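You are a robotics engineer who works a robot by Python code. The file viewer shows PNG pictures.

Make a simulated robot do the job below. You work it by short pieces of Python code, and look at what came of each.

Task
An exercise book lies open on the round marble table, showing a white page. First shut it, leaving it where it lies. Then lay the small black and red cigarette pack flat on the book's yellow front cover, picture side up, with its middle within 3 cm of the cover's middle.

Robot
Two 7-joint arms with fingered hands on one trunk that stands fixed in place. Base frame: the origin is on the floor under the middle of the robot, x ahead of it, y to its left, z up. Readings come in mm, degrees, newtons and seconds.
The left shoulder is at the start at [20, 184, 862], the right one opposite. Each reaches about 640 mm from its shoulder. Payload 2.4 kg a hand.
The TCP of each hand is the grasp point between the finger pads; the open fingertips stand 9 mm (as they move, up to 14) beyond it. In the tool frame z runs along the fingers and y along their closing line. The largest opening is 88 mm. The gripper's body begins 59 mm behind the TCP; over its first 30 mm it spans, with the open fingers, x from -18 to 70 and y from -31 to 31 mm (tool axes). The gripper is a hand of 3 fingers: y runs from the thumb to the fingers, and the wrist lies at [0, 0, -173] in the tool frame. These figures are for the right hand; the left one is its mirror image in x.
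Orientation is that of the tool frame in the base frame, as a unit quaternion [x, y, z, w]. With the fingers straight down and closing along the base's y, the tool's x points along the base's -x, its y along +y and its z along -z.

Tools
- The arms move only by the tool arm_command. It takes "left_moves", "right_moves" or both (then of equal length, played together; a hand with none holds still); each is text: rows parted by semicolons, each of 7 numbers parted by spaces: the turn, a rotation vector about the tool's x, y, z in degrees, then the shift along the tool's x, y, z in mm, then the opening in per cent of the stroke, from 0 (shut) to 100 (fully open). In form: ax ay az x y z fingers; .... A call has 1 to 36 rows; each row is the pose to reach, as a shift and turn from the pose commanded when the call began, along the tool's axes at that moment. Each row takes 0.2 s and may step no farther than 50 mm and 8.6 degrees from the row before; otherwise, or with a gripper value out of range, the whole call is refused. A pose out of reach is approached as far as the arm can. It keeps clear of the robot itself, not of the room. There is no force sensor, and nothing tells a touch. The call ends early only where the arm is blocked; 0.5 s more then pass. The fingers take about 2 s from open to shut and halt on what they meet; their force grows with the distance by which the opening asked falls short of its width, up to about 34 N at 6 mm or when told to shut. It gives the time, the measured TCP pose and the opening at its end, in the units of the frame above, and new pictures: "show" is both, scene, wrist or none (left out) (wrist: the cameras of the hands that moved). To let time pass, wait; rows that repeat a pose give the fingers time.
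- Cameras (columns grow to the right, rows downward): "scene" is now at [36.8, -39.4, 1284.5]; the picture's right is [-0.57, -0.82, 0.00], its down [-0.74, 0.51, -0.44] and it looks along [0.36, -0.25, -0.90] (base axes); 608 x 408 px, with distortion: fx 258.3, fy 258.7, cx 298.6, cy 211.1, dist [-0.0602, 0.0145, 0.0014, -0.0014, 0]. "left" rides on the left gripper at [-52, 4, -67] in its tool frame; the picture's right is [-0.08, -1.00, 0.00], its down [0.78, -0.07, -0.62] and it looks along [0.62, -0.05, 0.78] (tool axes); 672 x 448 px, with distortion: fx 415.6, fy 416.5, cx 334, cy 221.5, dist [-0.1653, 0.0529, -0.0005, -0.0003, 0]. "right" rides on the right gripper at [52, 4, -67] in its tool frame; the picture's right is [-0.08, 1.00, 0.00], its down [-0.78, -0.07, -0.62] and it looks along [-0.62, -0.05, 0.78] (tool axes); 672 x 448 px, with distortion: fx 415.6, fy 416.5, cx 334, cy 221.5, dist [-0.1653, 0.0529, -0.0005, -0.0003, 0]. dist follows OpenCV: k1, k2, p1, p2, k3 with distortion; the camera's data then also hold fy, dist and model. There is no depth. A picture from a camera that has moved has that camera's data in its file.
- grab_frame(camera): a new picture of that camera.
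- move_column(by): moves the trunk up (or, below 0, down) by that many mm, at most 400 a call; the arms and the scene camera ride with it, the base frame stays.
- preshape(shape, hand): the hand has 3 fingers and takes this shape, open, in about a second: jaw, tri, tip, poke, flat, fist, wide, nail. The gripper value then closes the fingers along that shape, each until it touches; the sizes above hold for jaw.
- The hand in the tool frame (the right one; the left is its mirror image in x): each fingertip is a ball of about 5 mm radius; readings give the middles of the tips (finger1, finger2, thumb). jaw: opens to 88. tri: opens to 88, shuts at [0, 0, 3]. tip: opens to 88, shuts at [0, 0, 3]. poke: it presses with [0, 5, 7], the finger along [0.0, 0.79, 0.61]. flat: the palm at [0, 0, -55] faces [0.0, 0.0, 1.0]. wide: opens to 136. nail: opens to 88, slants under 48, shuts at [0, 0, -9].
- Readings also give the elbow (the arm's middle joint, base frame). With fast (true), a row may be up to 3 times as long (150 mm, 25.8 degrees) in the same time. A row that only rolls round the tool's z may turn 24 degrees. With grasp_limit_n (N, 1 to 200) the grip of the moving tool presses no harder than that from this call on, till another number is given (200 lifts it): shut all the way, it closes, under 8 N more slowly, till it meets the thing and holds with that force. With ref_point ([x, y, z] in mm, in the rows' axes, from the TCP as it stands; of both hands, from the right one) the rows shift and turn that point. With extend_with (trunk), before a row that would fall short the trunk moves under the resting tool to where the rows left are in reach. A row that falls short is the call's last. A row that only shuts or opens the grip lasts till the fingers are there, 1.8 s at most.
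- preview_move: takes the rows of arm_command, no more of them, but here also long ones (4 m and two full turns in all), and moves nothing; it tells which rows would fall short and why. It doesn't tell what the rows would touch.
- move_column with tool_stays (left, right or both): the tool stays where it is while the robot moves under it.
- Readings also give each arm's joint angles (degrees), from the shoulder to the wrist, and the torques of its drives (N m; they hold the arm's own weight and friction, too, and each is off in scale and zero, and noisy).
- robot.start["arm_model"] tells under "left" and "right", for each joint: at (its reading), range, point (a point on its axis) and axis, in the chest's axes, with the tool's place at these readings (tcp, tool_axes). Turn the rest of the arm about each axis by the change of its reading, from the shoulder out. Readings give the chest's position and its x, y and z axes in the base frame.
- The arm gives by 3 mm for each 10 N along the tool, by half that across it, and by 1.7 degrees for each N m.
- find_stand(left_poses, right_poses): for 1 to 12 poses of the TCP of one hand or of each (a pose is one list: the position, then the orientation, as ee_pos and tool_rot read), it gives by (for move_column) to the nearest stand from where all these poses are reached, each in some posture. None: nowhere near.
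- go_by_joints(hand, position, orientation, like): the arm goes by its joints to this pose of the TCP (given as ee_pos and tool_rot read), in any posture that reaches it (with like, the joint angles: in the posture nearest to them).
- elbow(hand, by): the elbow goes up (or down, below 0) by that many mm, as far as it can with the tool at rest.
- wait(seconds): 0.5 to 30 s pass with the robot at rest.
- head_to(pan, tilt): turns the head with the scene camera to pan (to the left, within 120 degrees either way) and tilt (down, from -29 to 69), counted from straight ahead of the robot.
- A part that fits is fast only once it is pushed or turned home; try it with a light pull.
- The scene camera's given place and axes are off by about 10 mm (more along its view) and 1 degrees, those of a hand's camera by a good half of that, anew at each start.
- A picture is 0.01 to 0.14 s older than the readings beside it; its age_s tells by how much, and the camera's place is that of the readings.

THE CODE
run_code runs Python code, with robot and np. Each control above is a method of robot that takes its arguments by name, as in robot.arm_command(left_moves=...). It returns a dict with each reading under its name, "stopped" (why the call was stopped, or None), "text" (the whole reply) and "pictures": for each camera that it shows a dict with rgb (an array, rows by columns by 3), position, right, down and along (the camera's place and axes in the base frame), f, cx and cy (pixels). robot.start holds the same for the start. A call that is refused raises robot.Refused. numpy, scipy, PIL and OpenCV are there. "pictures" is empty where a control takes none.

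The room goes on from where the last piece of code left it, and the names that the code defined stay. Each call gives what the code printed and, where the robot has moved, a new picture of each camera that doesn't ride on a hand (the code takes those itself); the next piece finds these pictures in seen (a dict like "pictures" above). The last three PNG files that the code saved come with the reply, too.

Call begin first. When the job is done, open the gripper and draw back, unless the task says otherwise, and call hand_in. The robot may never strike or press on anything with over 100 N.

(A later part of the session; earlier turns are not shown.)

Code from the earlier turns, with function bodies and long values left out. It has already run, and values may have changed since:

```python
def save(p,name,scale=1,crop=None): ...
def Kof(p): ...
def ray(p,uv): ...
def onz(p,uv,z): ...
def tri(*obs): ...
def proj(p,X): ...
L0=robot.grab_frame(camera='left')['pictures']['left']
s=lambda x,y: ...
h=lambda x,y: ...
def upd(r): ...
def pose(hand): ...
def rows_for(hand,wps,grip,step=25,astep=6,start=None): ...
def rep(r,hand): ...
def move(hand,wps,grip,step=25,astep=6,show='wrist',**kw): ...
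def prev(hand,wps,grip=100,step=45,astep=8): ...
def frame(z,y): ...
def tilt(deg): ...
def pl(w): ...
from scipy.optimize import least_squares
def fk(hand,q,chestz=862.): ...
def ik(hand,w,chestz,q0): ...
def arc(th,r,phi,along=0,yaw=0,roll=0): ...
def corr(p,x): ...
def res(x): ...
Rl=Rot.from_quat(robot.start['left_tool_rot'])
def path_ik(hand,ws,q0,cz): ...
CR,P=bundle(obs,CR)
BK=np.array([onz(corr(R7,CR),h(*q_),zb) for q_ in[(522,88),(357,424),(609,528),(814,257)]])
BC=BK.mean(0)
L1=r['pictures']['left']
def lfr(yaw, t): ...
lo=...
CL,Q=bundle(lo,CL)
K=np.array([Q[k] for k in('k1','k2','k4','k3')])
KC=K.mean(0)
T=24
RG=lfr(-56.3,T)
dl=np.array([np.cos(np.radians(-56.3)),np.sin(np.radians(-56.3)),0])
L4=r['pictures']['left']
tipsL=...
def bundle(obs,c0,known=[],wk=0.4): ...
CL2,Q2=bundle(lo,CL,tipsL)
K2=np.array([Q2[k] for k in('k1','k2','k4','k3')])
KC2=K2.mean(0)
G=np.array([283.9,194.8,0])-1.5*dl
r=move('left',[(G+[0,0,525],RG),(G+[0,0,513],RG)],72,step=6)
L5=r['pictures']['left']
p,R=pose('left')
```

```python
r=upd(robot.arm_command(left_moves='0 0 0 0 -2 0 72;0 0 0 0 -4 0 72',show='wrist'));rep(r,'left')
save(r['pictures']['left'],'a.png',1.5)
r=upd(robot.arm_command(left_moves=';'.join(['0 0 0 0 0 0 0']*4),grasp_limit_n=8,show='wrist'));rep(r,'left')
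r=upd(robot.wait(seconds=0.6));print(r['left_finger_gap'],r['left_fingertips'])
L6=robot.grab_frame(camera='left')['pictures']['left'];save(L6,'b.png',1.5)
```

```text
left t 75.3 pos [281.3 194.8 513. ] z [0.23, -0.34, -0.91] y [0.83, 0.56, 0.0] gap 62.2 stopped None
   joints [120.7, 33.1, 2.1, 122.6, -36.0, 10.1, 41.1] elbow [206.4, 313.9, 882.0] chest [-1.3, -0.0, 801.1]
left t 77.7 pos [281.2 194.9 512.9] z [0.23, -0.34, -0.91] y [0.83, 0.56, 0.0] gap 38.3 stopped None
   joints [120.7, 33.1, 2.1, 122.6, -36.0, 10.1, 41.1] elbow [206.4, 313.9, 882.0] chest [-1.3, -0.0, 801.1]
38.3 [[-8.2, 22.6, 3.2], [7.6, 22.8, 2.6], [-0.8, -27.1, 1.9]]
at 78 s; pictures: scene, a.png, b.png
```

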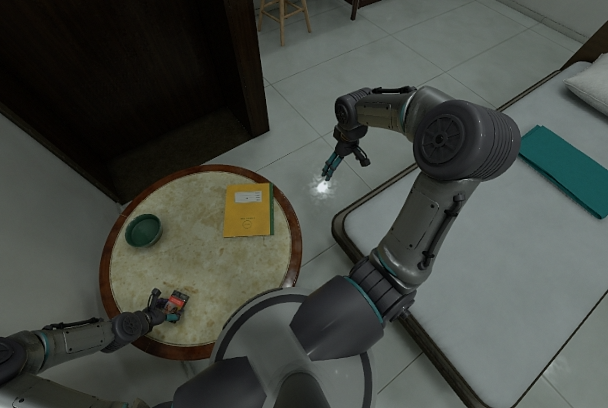

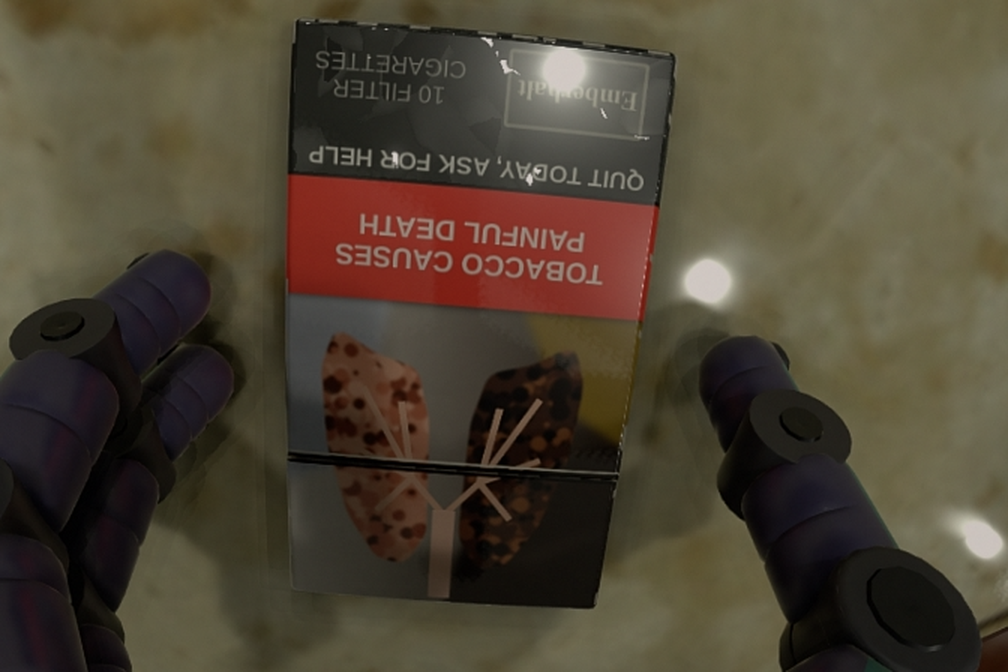

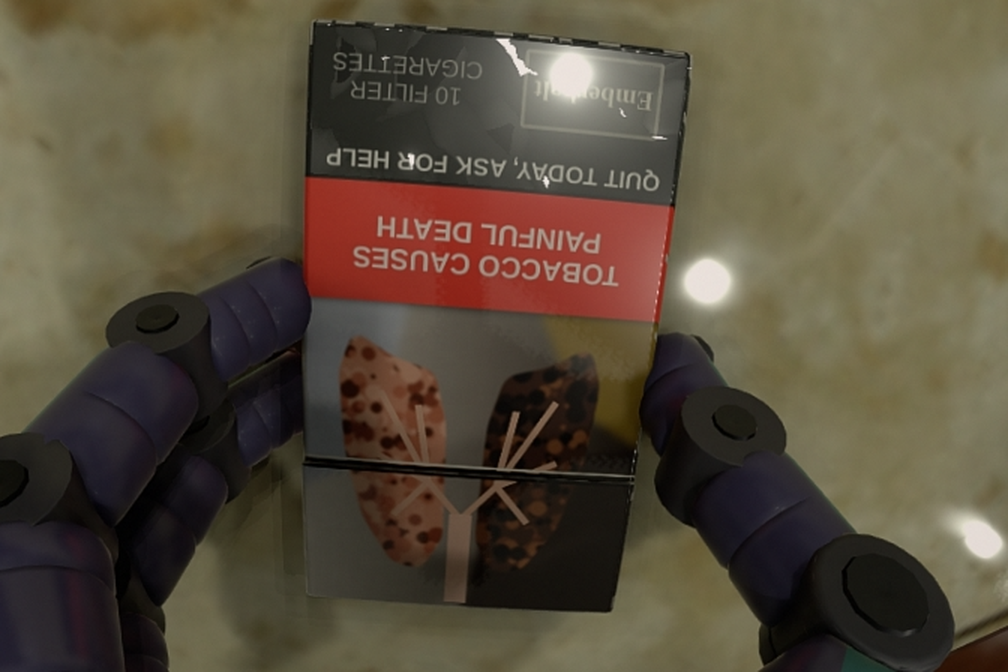

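```python
pg,Rg=pose('left')
r=move('left',[(pg+[0,0,20],RG),(pg+[0,0,52],RG)],0,step=7)
L7=r['pictures']['left'];save(L7,'a.png',1.5);print(r['left_fingertips'])
```

```text
left t 80.3 pos [281.2 194.9 564. ] z [0.22, -0.33, -0.92] y [0.83, 0.55, -0.0] gap 38.2 stopped None
   joints [135.5, 33.1, -0.7, 128.6, -34.2, 1.8, 42.1] elbow [180.4, 314.9, 927.2] chest [-1.3, -0.0, 801.1]
[[-8.2, 22.6, 3.2], [7.6, 22.8, 2.6], [-0.8, -27.1, 1.9]]
at 80 s; pictures: scene, a.png
```

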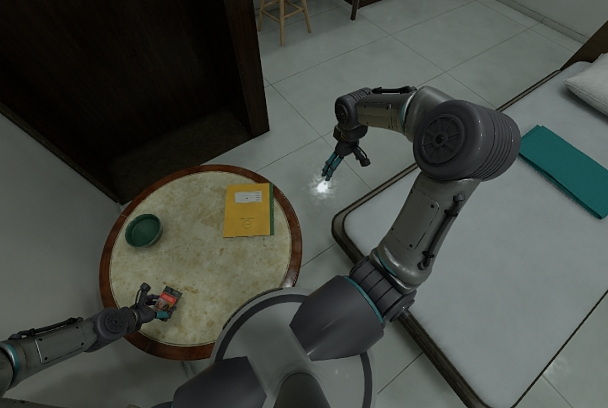

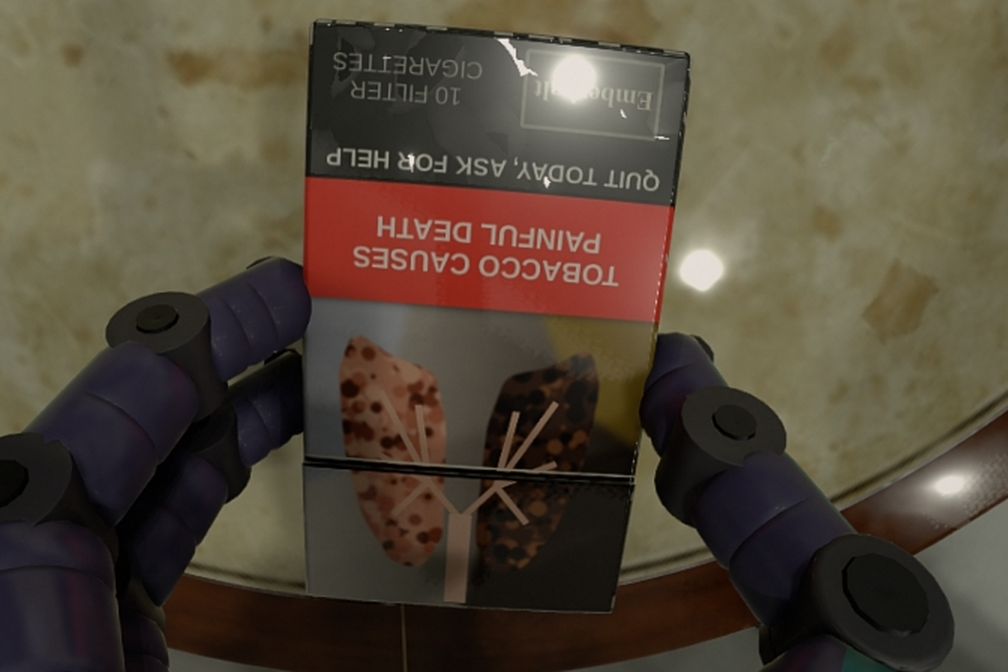

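```python
kc=np.mean([onz(corr(L6,CL2),h(*q_),513.5) for q_ in[(313,19),(692,54),(612,612),(307,596)]],0)
off=Rg.inv().apply(kc-pg);print('pack top centre in tool',off)
RP=lfr(-34,T)
tp=BC-RP.apply(off);print(tp)
ws=[([tp[0],tp[1],562],RP)]
prev('left',ws+[([tp[0],tp[1],516],RP)],0)
r=move('left',ws,0,step=16,show='both')
L8=r['pictures']['left'];save(L8,'a.png',1.5)
```

```text
pack top centre in tool [-2.5 -2.   0.5]
[ 425.1 -113.1  502.5]
10 every row is in reach
left fingertips at the last pose, as now bent (base frame): [[446.0, -98.0, 518.0], [434.0, -90.0, 512.0], [412.0, -135.0, 516.0]]
left t 85.2 pos [ 425.7 -113.9  563.8] z [0.34, -0.23, -0.91] y [0.56, 0.83, 0.0] gap 38.1 stopped None
   joints [99.7, -23.7, 36.5, 49.0, -51.9, -35.9, 117.7] elbow [230.4, 74.8, 818.4] chest [0.2, -0.3, 806.7]
at 85 s; pictures: scene, a.png
```

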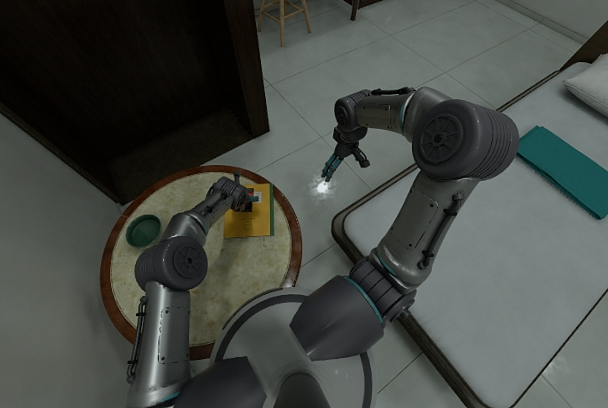

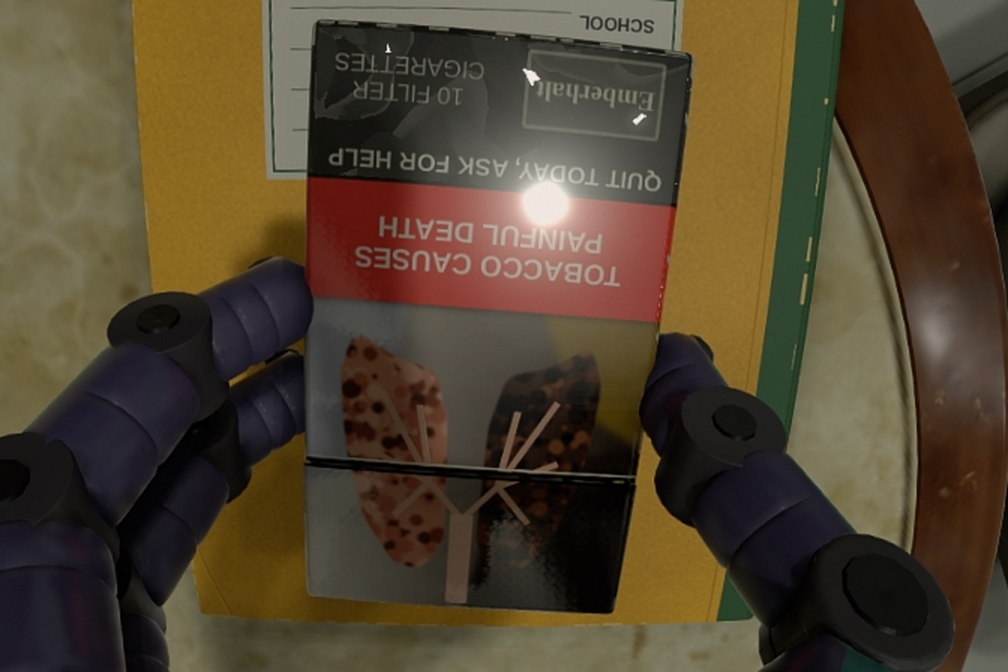

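```python
for z in (503,506):
    print(z,[onz(corr(L8,CL2),h(*q_),z) for q_ in[(200,613),(751,620),(266,179)]])
print(BK[3],BK[0],P['l3'])
print(tri((corr(L8,CL2),h(200,613)),(corr(L1,CL2),h(977,51))))
r=move('left',[([tp[0],tp[1],526],RP)],0,step=7)
L9=r['pictures']['left'];save(L9,'a.png',1.5)
```

```text
503 [array([384.4,  -1.8, 503. ]), array([ 304.1, -133. ,  503. ]), array([467.9, -86.2, 503. ])]
506 [array([385.7,  -4.6, 506. ]), array([ 307.2, -132.9,  506. ]), array([467.5, -87.2, 506. ])]
[386.5  -3.9 503.1] [ 307.4 -134.3  503.1] [469.3 -87.  503.4]
(array([386.1,  -3.5, 504.8]), [0.8, 0.8])
left t 86.8 pos [ 425.1 -110.8  524.1] z [0.34, -0.23, -0.91] y [0.56, 0.83, 0.0] gap 38.0 stopped None
   joints [90.1, -22.9, 40.0, 43.0, -62.4, -36.4, 118.9] elbow [234.4, 75.6, 782.7] chest [0.6, -0.9, 800.8]
at 87 s; pictures: scene, a.png
```

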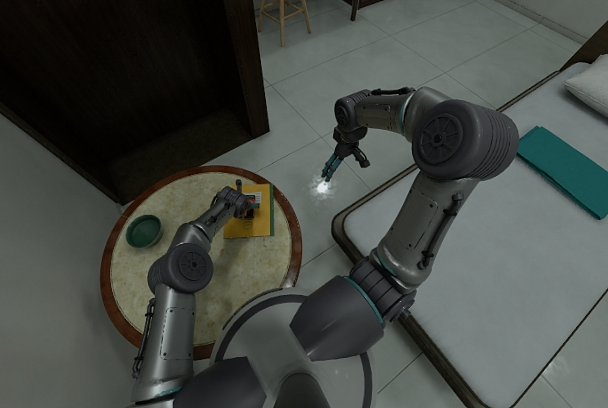

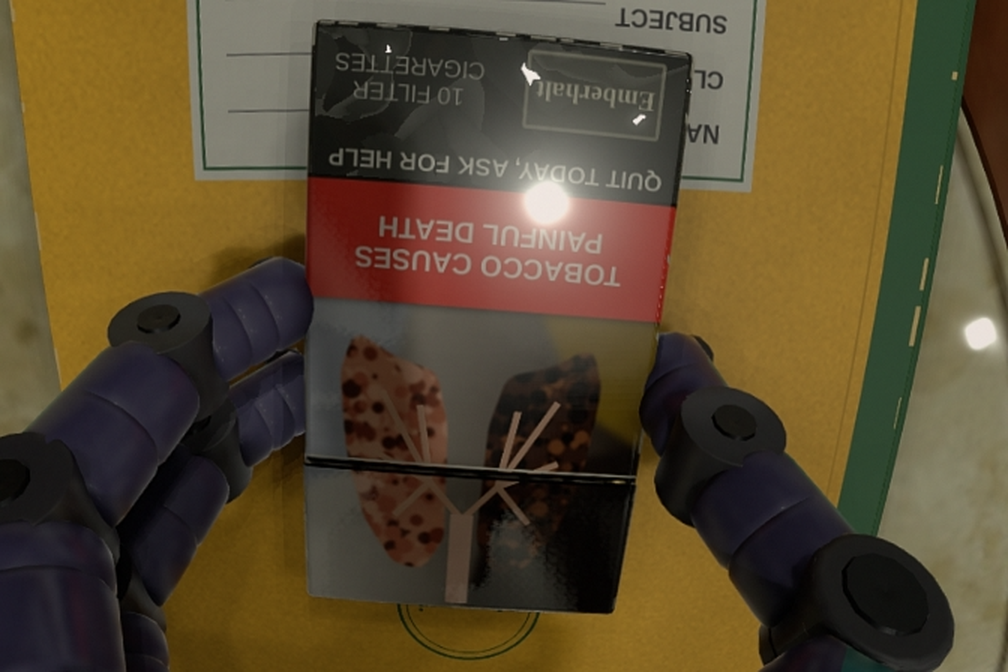

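```python
for z in (502,504,506):
    A_,B_=onz(corr(L9,CL2),h(194,180),z),onz(corr(L9,CL2),h(751,191),z);print(z,A_,B_,np.linalg.norm(A_-B_),onz(corr(L8,CL2),h(266,179),z))
r=upd(robot.arm_command(left_moves=';'.join('0 0 0 %.2f %.2f %.2f 0'%tuple(RP.inv().apply([0,-0.3*d,-d])) for d in (1.5,3,4.5,5.8,5.8)),show='wrist'));rep(r,'left')
L10=r['pictures']['left'];save(L10,'a.png',1.5);print(r['left_fingertips'],r['left_joint torques'])
```

```text
502 [467.  -86.3 502. ] [ 421.2 -162.2  502. ] 88.70805265710526 [468.1 -85.9 502. ]
504 [466.5 -87.1 504. ] [ 421.7 -161.5  504. ] 86.8981718818387 [467.8 -86.5 504. ]
506 [466.1 -87.9 506. ] [ 422.1 -160.8  506. ] 85.08829110657216 [467.5 -87.2 506. ]
left t 87.8 pos [ 426.9 -112.3  520.8] z [0.34, -0.23, -0.91] y [0.56, 0.83, 0.0] gap 38.0 stopped None
   joints [88.8, -23.6, 39.9, 40.8, -62.0, -36.8, 117.9] elbow [234.9, 70.5, 778.7] chest [0.6, -1.0, 800.3]
[[-8.2, 22.6, 3.2], [7.6, 22.8, 2.6], [-0.8, -27.1, 1.9]] [7.12, 0.35, 1.12, -1.51, -0.08, 0.22, -0.01]
at 88 s; pictures: scene, a.png
```

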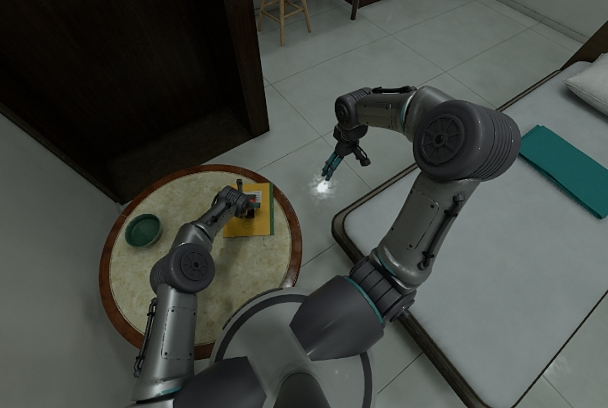

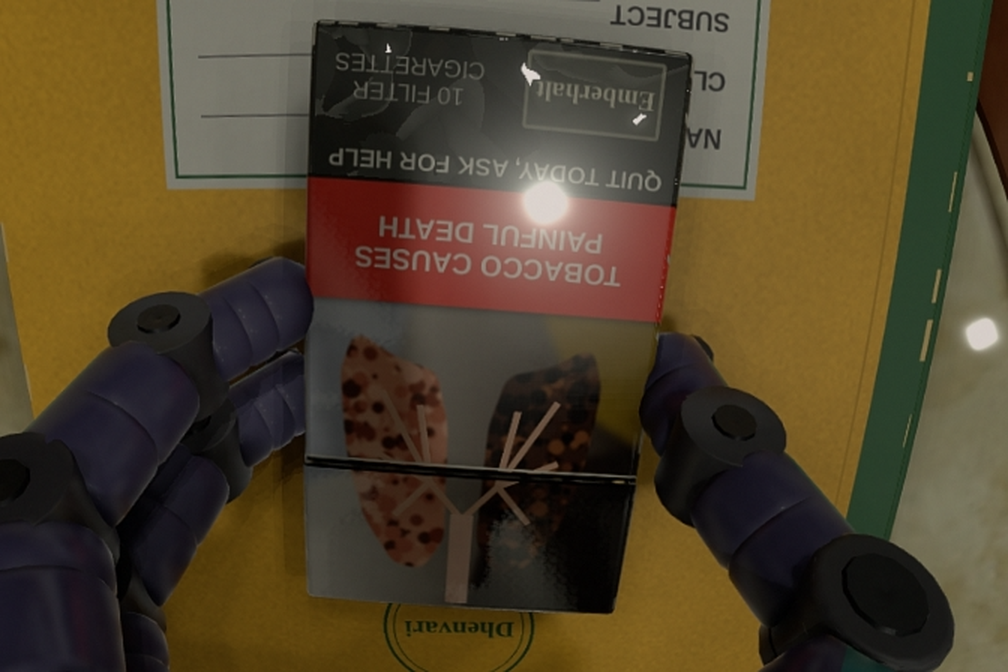

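```python
r=upd(robot.arm_command(left_moves=';'.join('0 0 0 %.2f %.2f %.2f 0'%tuple(RP.inv().apply([0,0,-d])) for d in (1,2,2)),show='wrist'));rep(r,'left')
L11=r['pictures']['left'];save(L11,'a.png',1.5);print(r['left_fingertips'],r['left_joint torques'])
```

```text
left t 88.5 pos [ 425.  -113.   518.9] z [0.34, -0.23, -0.91] y [0.56, 0.83, 0.0] gap 38.0 stopped None
   joints [88.5, -23.8, 39.6, 40.8, -62.1, -36.6, 118.2] elbow [230.1, 73.2, 777.1] chest [0.6, -1.0, 800.3]
[[-6.8, 22.2, 2.9], [7.6, 22.8, 2.6], [-0.8, -27.1, 1.9]] [7.47, 0.5, 1.06, -1.42, -0.07, 0.19, -0.03]
at 89 s; pictures: scene, a.png
```

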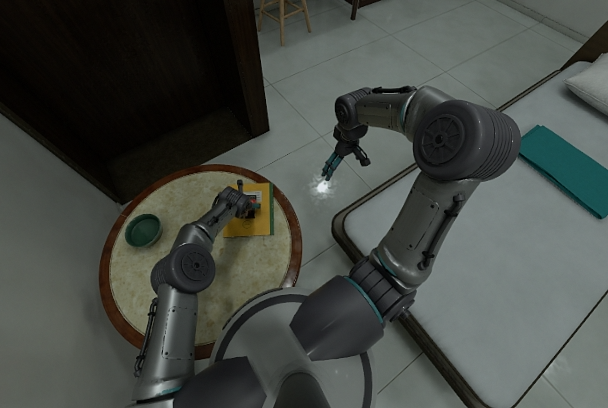

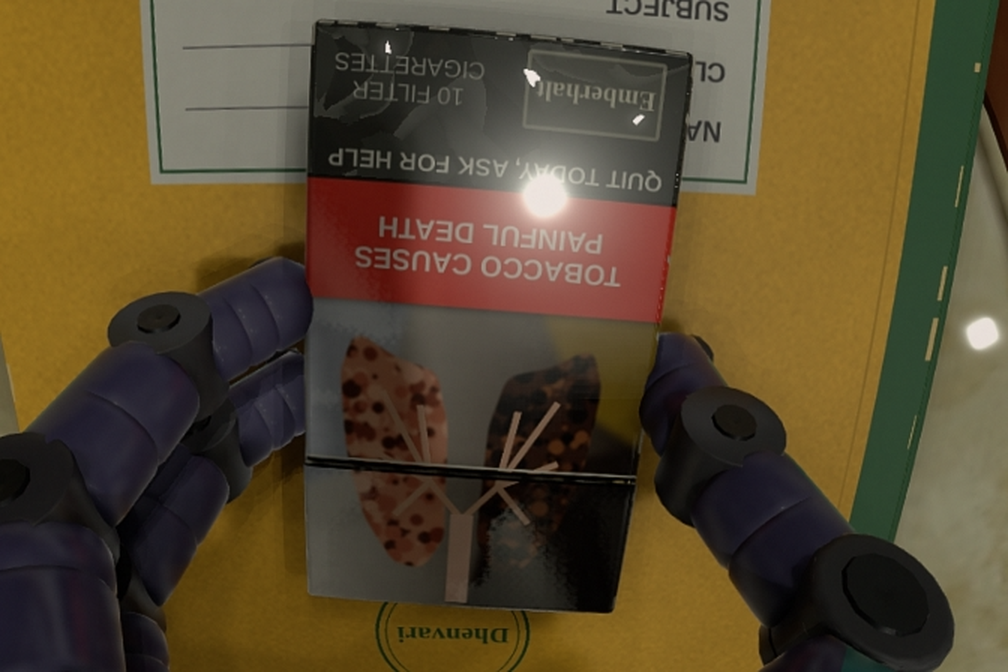

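```python
r=upd(robot.arm_command(left_moves=';'.join('0 0 0 0 0 0 %d'%g for g in (52,60,72,72,72)),show='wrist'));rep(r,'left')
save(r['pictures']['left'],'a.png',1.5)
print(r['left_fingertips'])
```

```text
left t 91.3 pos [ 425.1 -112.9  518.9] z [0.34, -0.23, -0.91] y [0.56, 0.83, 0.0] gap 60.1 stopped None
   joints [88.5, -23.7, 39.6, 40.8, -62.1, -36.6, 118.2] elbow [230.1, 73.2, 777.1] chest [0.6, -1.0, 800.3]
[[-8.2, 37.4, 2.6], [7.9, 37.0, 2.9], [-0.2, -36.4, 2.6]]
at 91 s; pictures: scene, a.png
```

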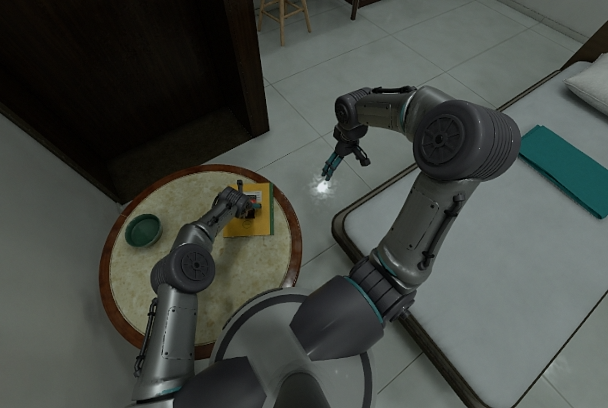

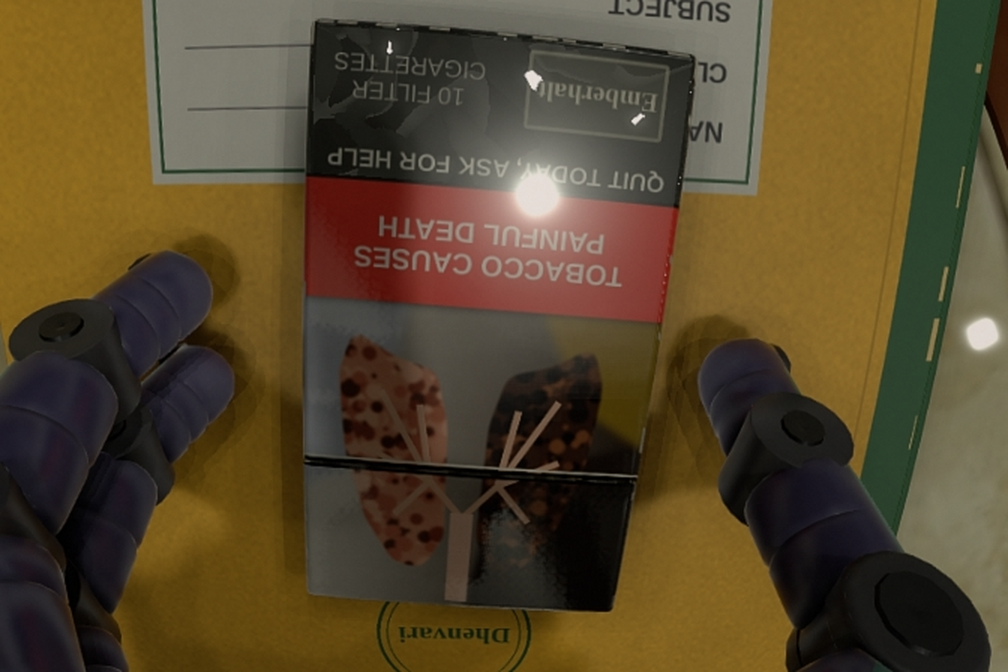

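```python
p,R=pose('left')
r=move('left',[(p+[-1,1,25],RP),(p+[-6,5,60],RP,100),(p+[-25,20,130],lfr(-34,28),100)],72,step=10,grasp_limit_n=200)
L12=r['pictures']['left'];save(L12,'a.png',1.5)
r=move('left',[([320,170,720],lfr(-20,10))],100,show='none')
r=move('right',[([320,-130,700],tilt(12))],100)
R8=r['pictures']['right'];save(R8,'b.png',1.5)
```

```text
left t 94.7 pos [400.1 -93.5 647.7] z [0.38, -0.26, -0.89] y [0.56, 0.83, -0.0] gap 87.1 stopped None
   joints [121.9, -12.1, 45.6, 78.8, -62.3, -32.9, 133.8] elbow [224.3, 114.8, 905.0] chest [0.6, -1.0, 801.1]
left t 97.7 pos [319.  170.  719.8] z [0.17, -0.06, -0.98] y [0.34, 0.94, 0.0] gap 87.1 stopped None
   joints [152.5, 36.5, 31.9, 117.3, -55.6, -55.8, 118.9] elbow [131.4, 314.4, 970.2] chest [-0.4, 1.3, 803.4]
right t 100.5 pos [ 321.5 -130.8  700.6] z [-0.2, 0.0, -0.98] y [0.0, 1.0, -0.0] gap 86.9 stopped None
   joints [145.9, 2.1, 14.5, 95.9, -8.2, -63.1, -73.4] elbow [172.5, -187.8, 988.5] chest [-0.4, 1.3, 803.4]
at 101 s; pictures: scene, a.png, b.png
```

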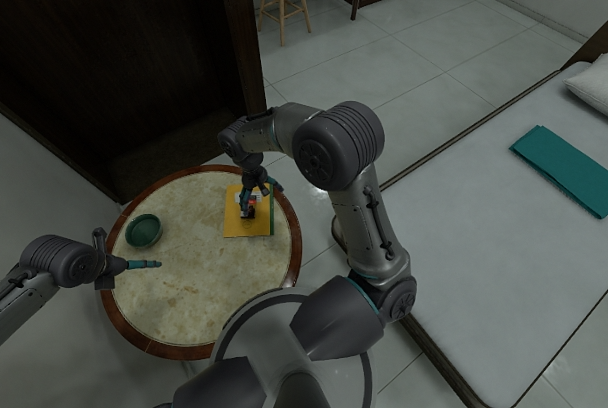

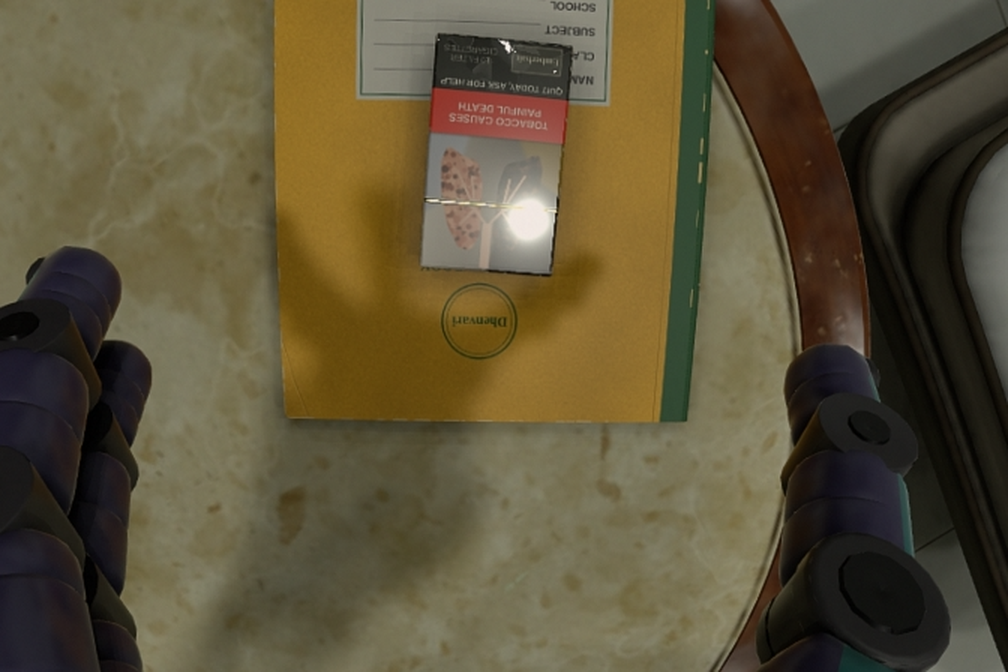

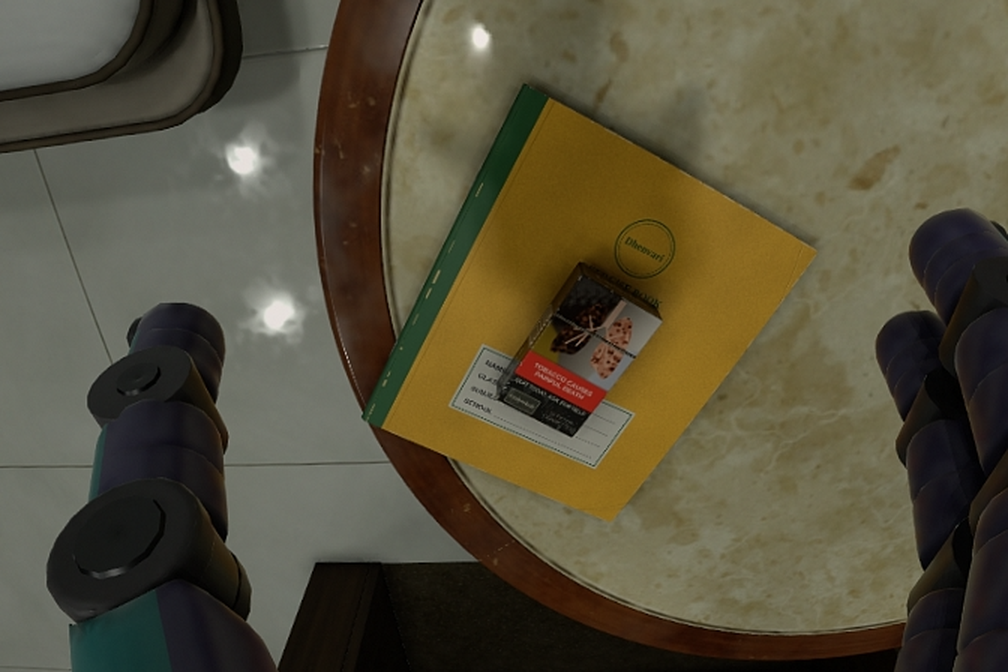

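```python
c=corr(R8,CR)
bk=np.array([onz(c,h(*q_),504) for q_ in[(526,83),(362,419),(612,521),(817,248)]])
pk=np.array([onz(c,h(*q_),519) for q_ in[(581,274),(662,320),(573,437),(500,400)]])
pk2=np.array([onz(corr(L12,CL2),h(*q_),519) for q_ in[(437,33),(573,45),(551,276),(421,266)]])
print('cover',bk.mean(0),'before',BC,'pack',pk.mean(0),pk2.mean(0),'offset',np.linalg.norm((pk.mean(0)-bk.mean(0))[:2]))
print('spine now',bk[0],bk[1],'at start',P['hn'],P['hf'])
r=move('right',[([290,-330,720],tilt(0))],100,show='none')
r=upd(robot.wait(seconds=2))
save(robot.grab_frame(camera='scene')['pictures']['scene'],'s.png',4,(90,150,360,380))
```

```text
cover [ 424.4 -115.8  504. ] before [ 426.1 -116.1  503.1] pack [ 427.8 -116.8  519. ] [ 426.4 -116.7  519. ] offset 3.526654554502709
spine now [ 306.5 -132.6  504. ] [ 463.8 -228.4  504. ] at start [ 307.6 -135.3  501.3] [ 462.8 -230.4  503.5]
right t 102.8 pos [ 289.5 -329.4  722.2] z [-0.0, -0.0, -1.0] y [-0.0, 1.0, -0.0] gap 86.9 stopped None
   joints [166.0, 28.0, -13.2, 105.7, -28.0, -56.3, -94.7] elbow [92.7, -302.4, 997.4] chest [-0.4, 1.3, 803.4]
at 105 s; pictures: scene, s.png
```

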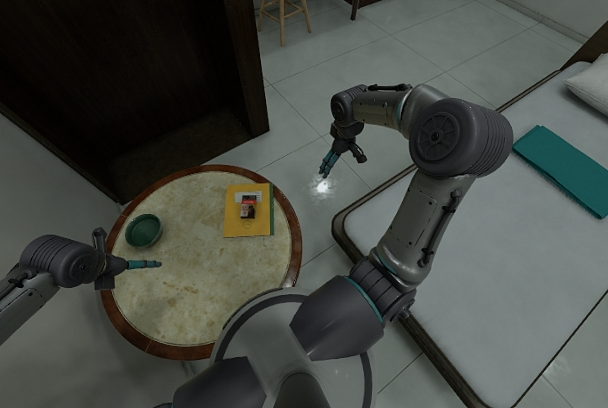

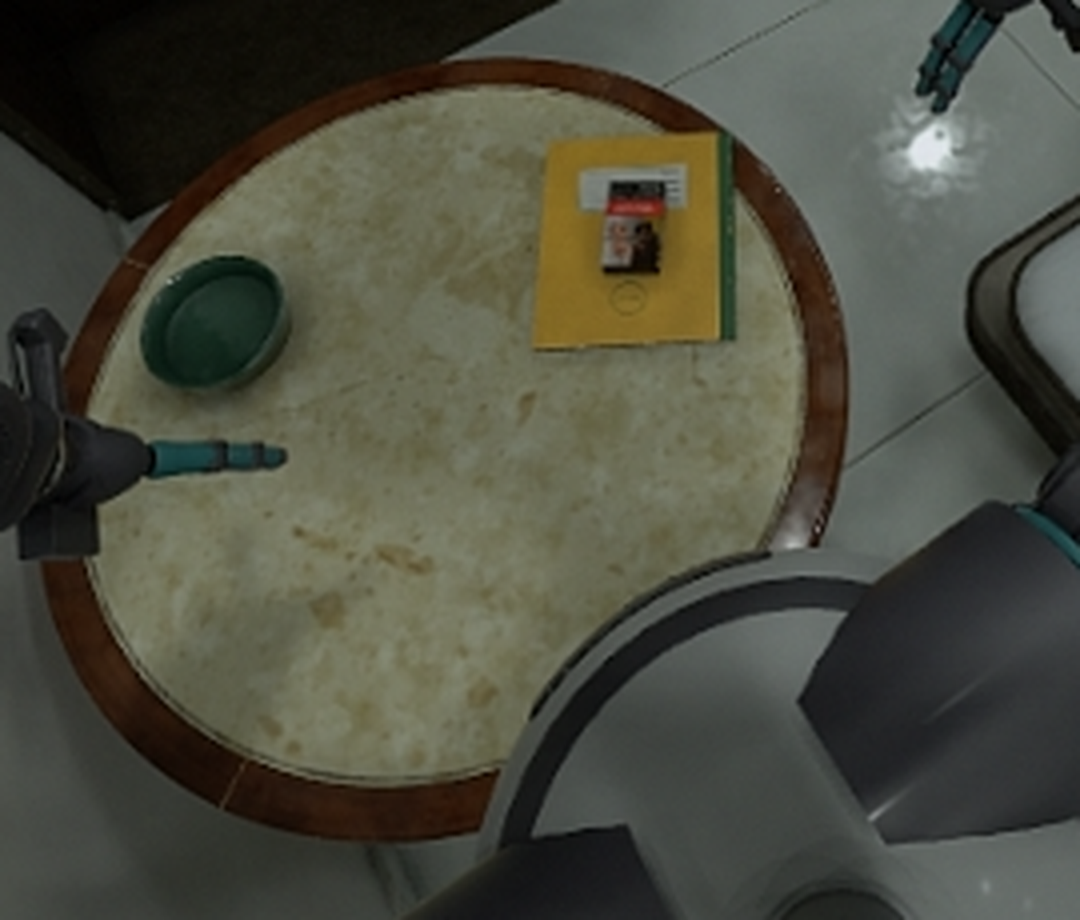

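Request:
hand_in()

```text
Handed in.
```

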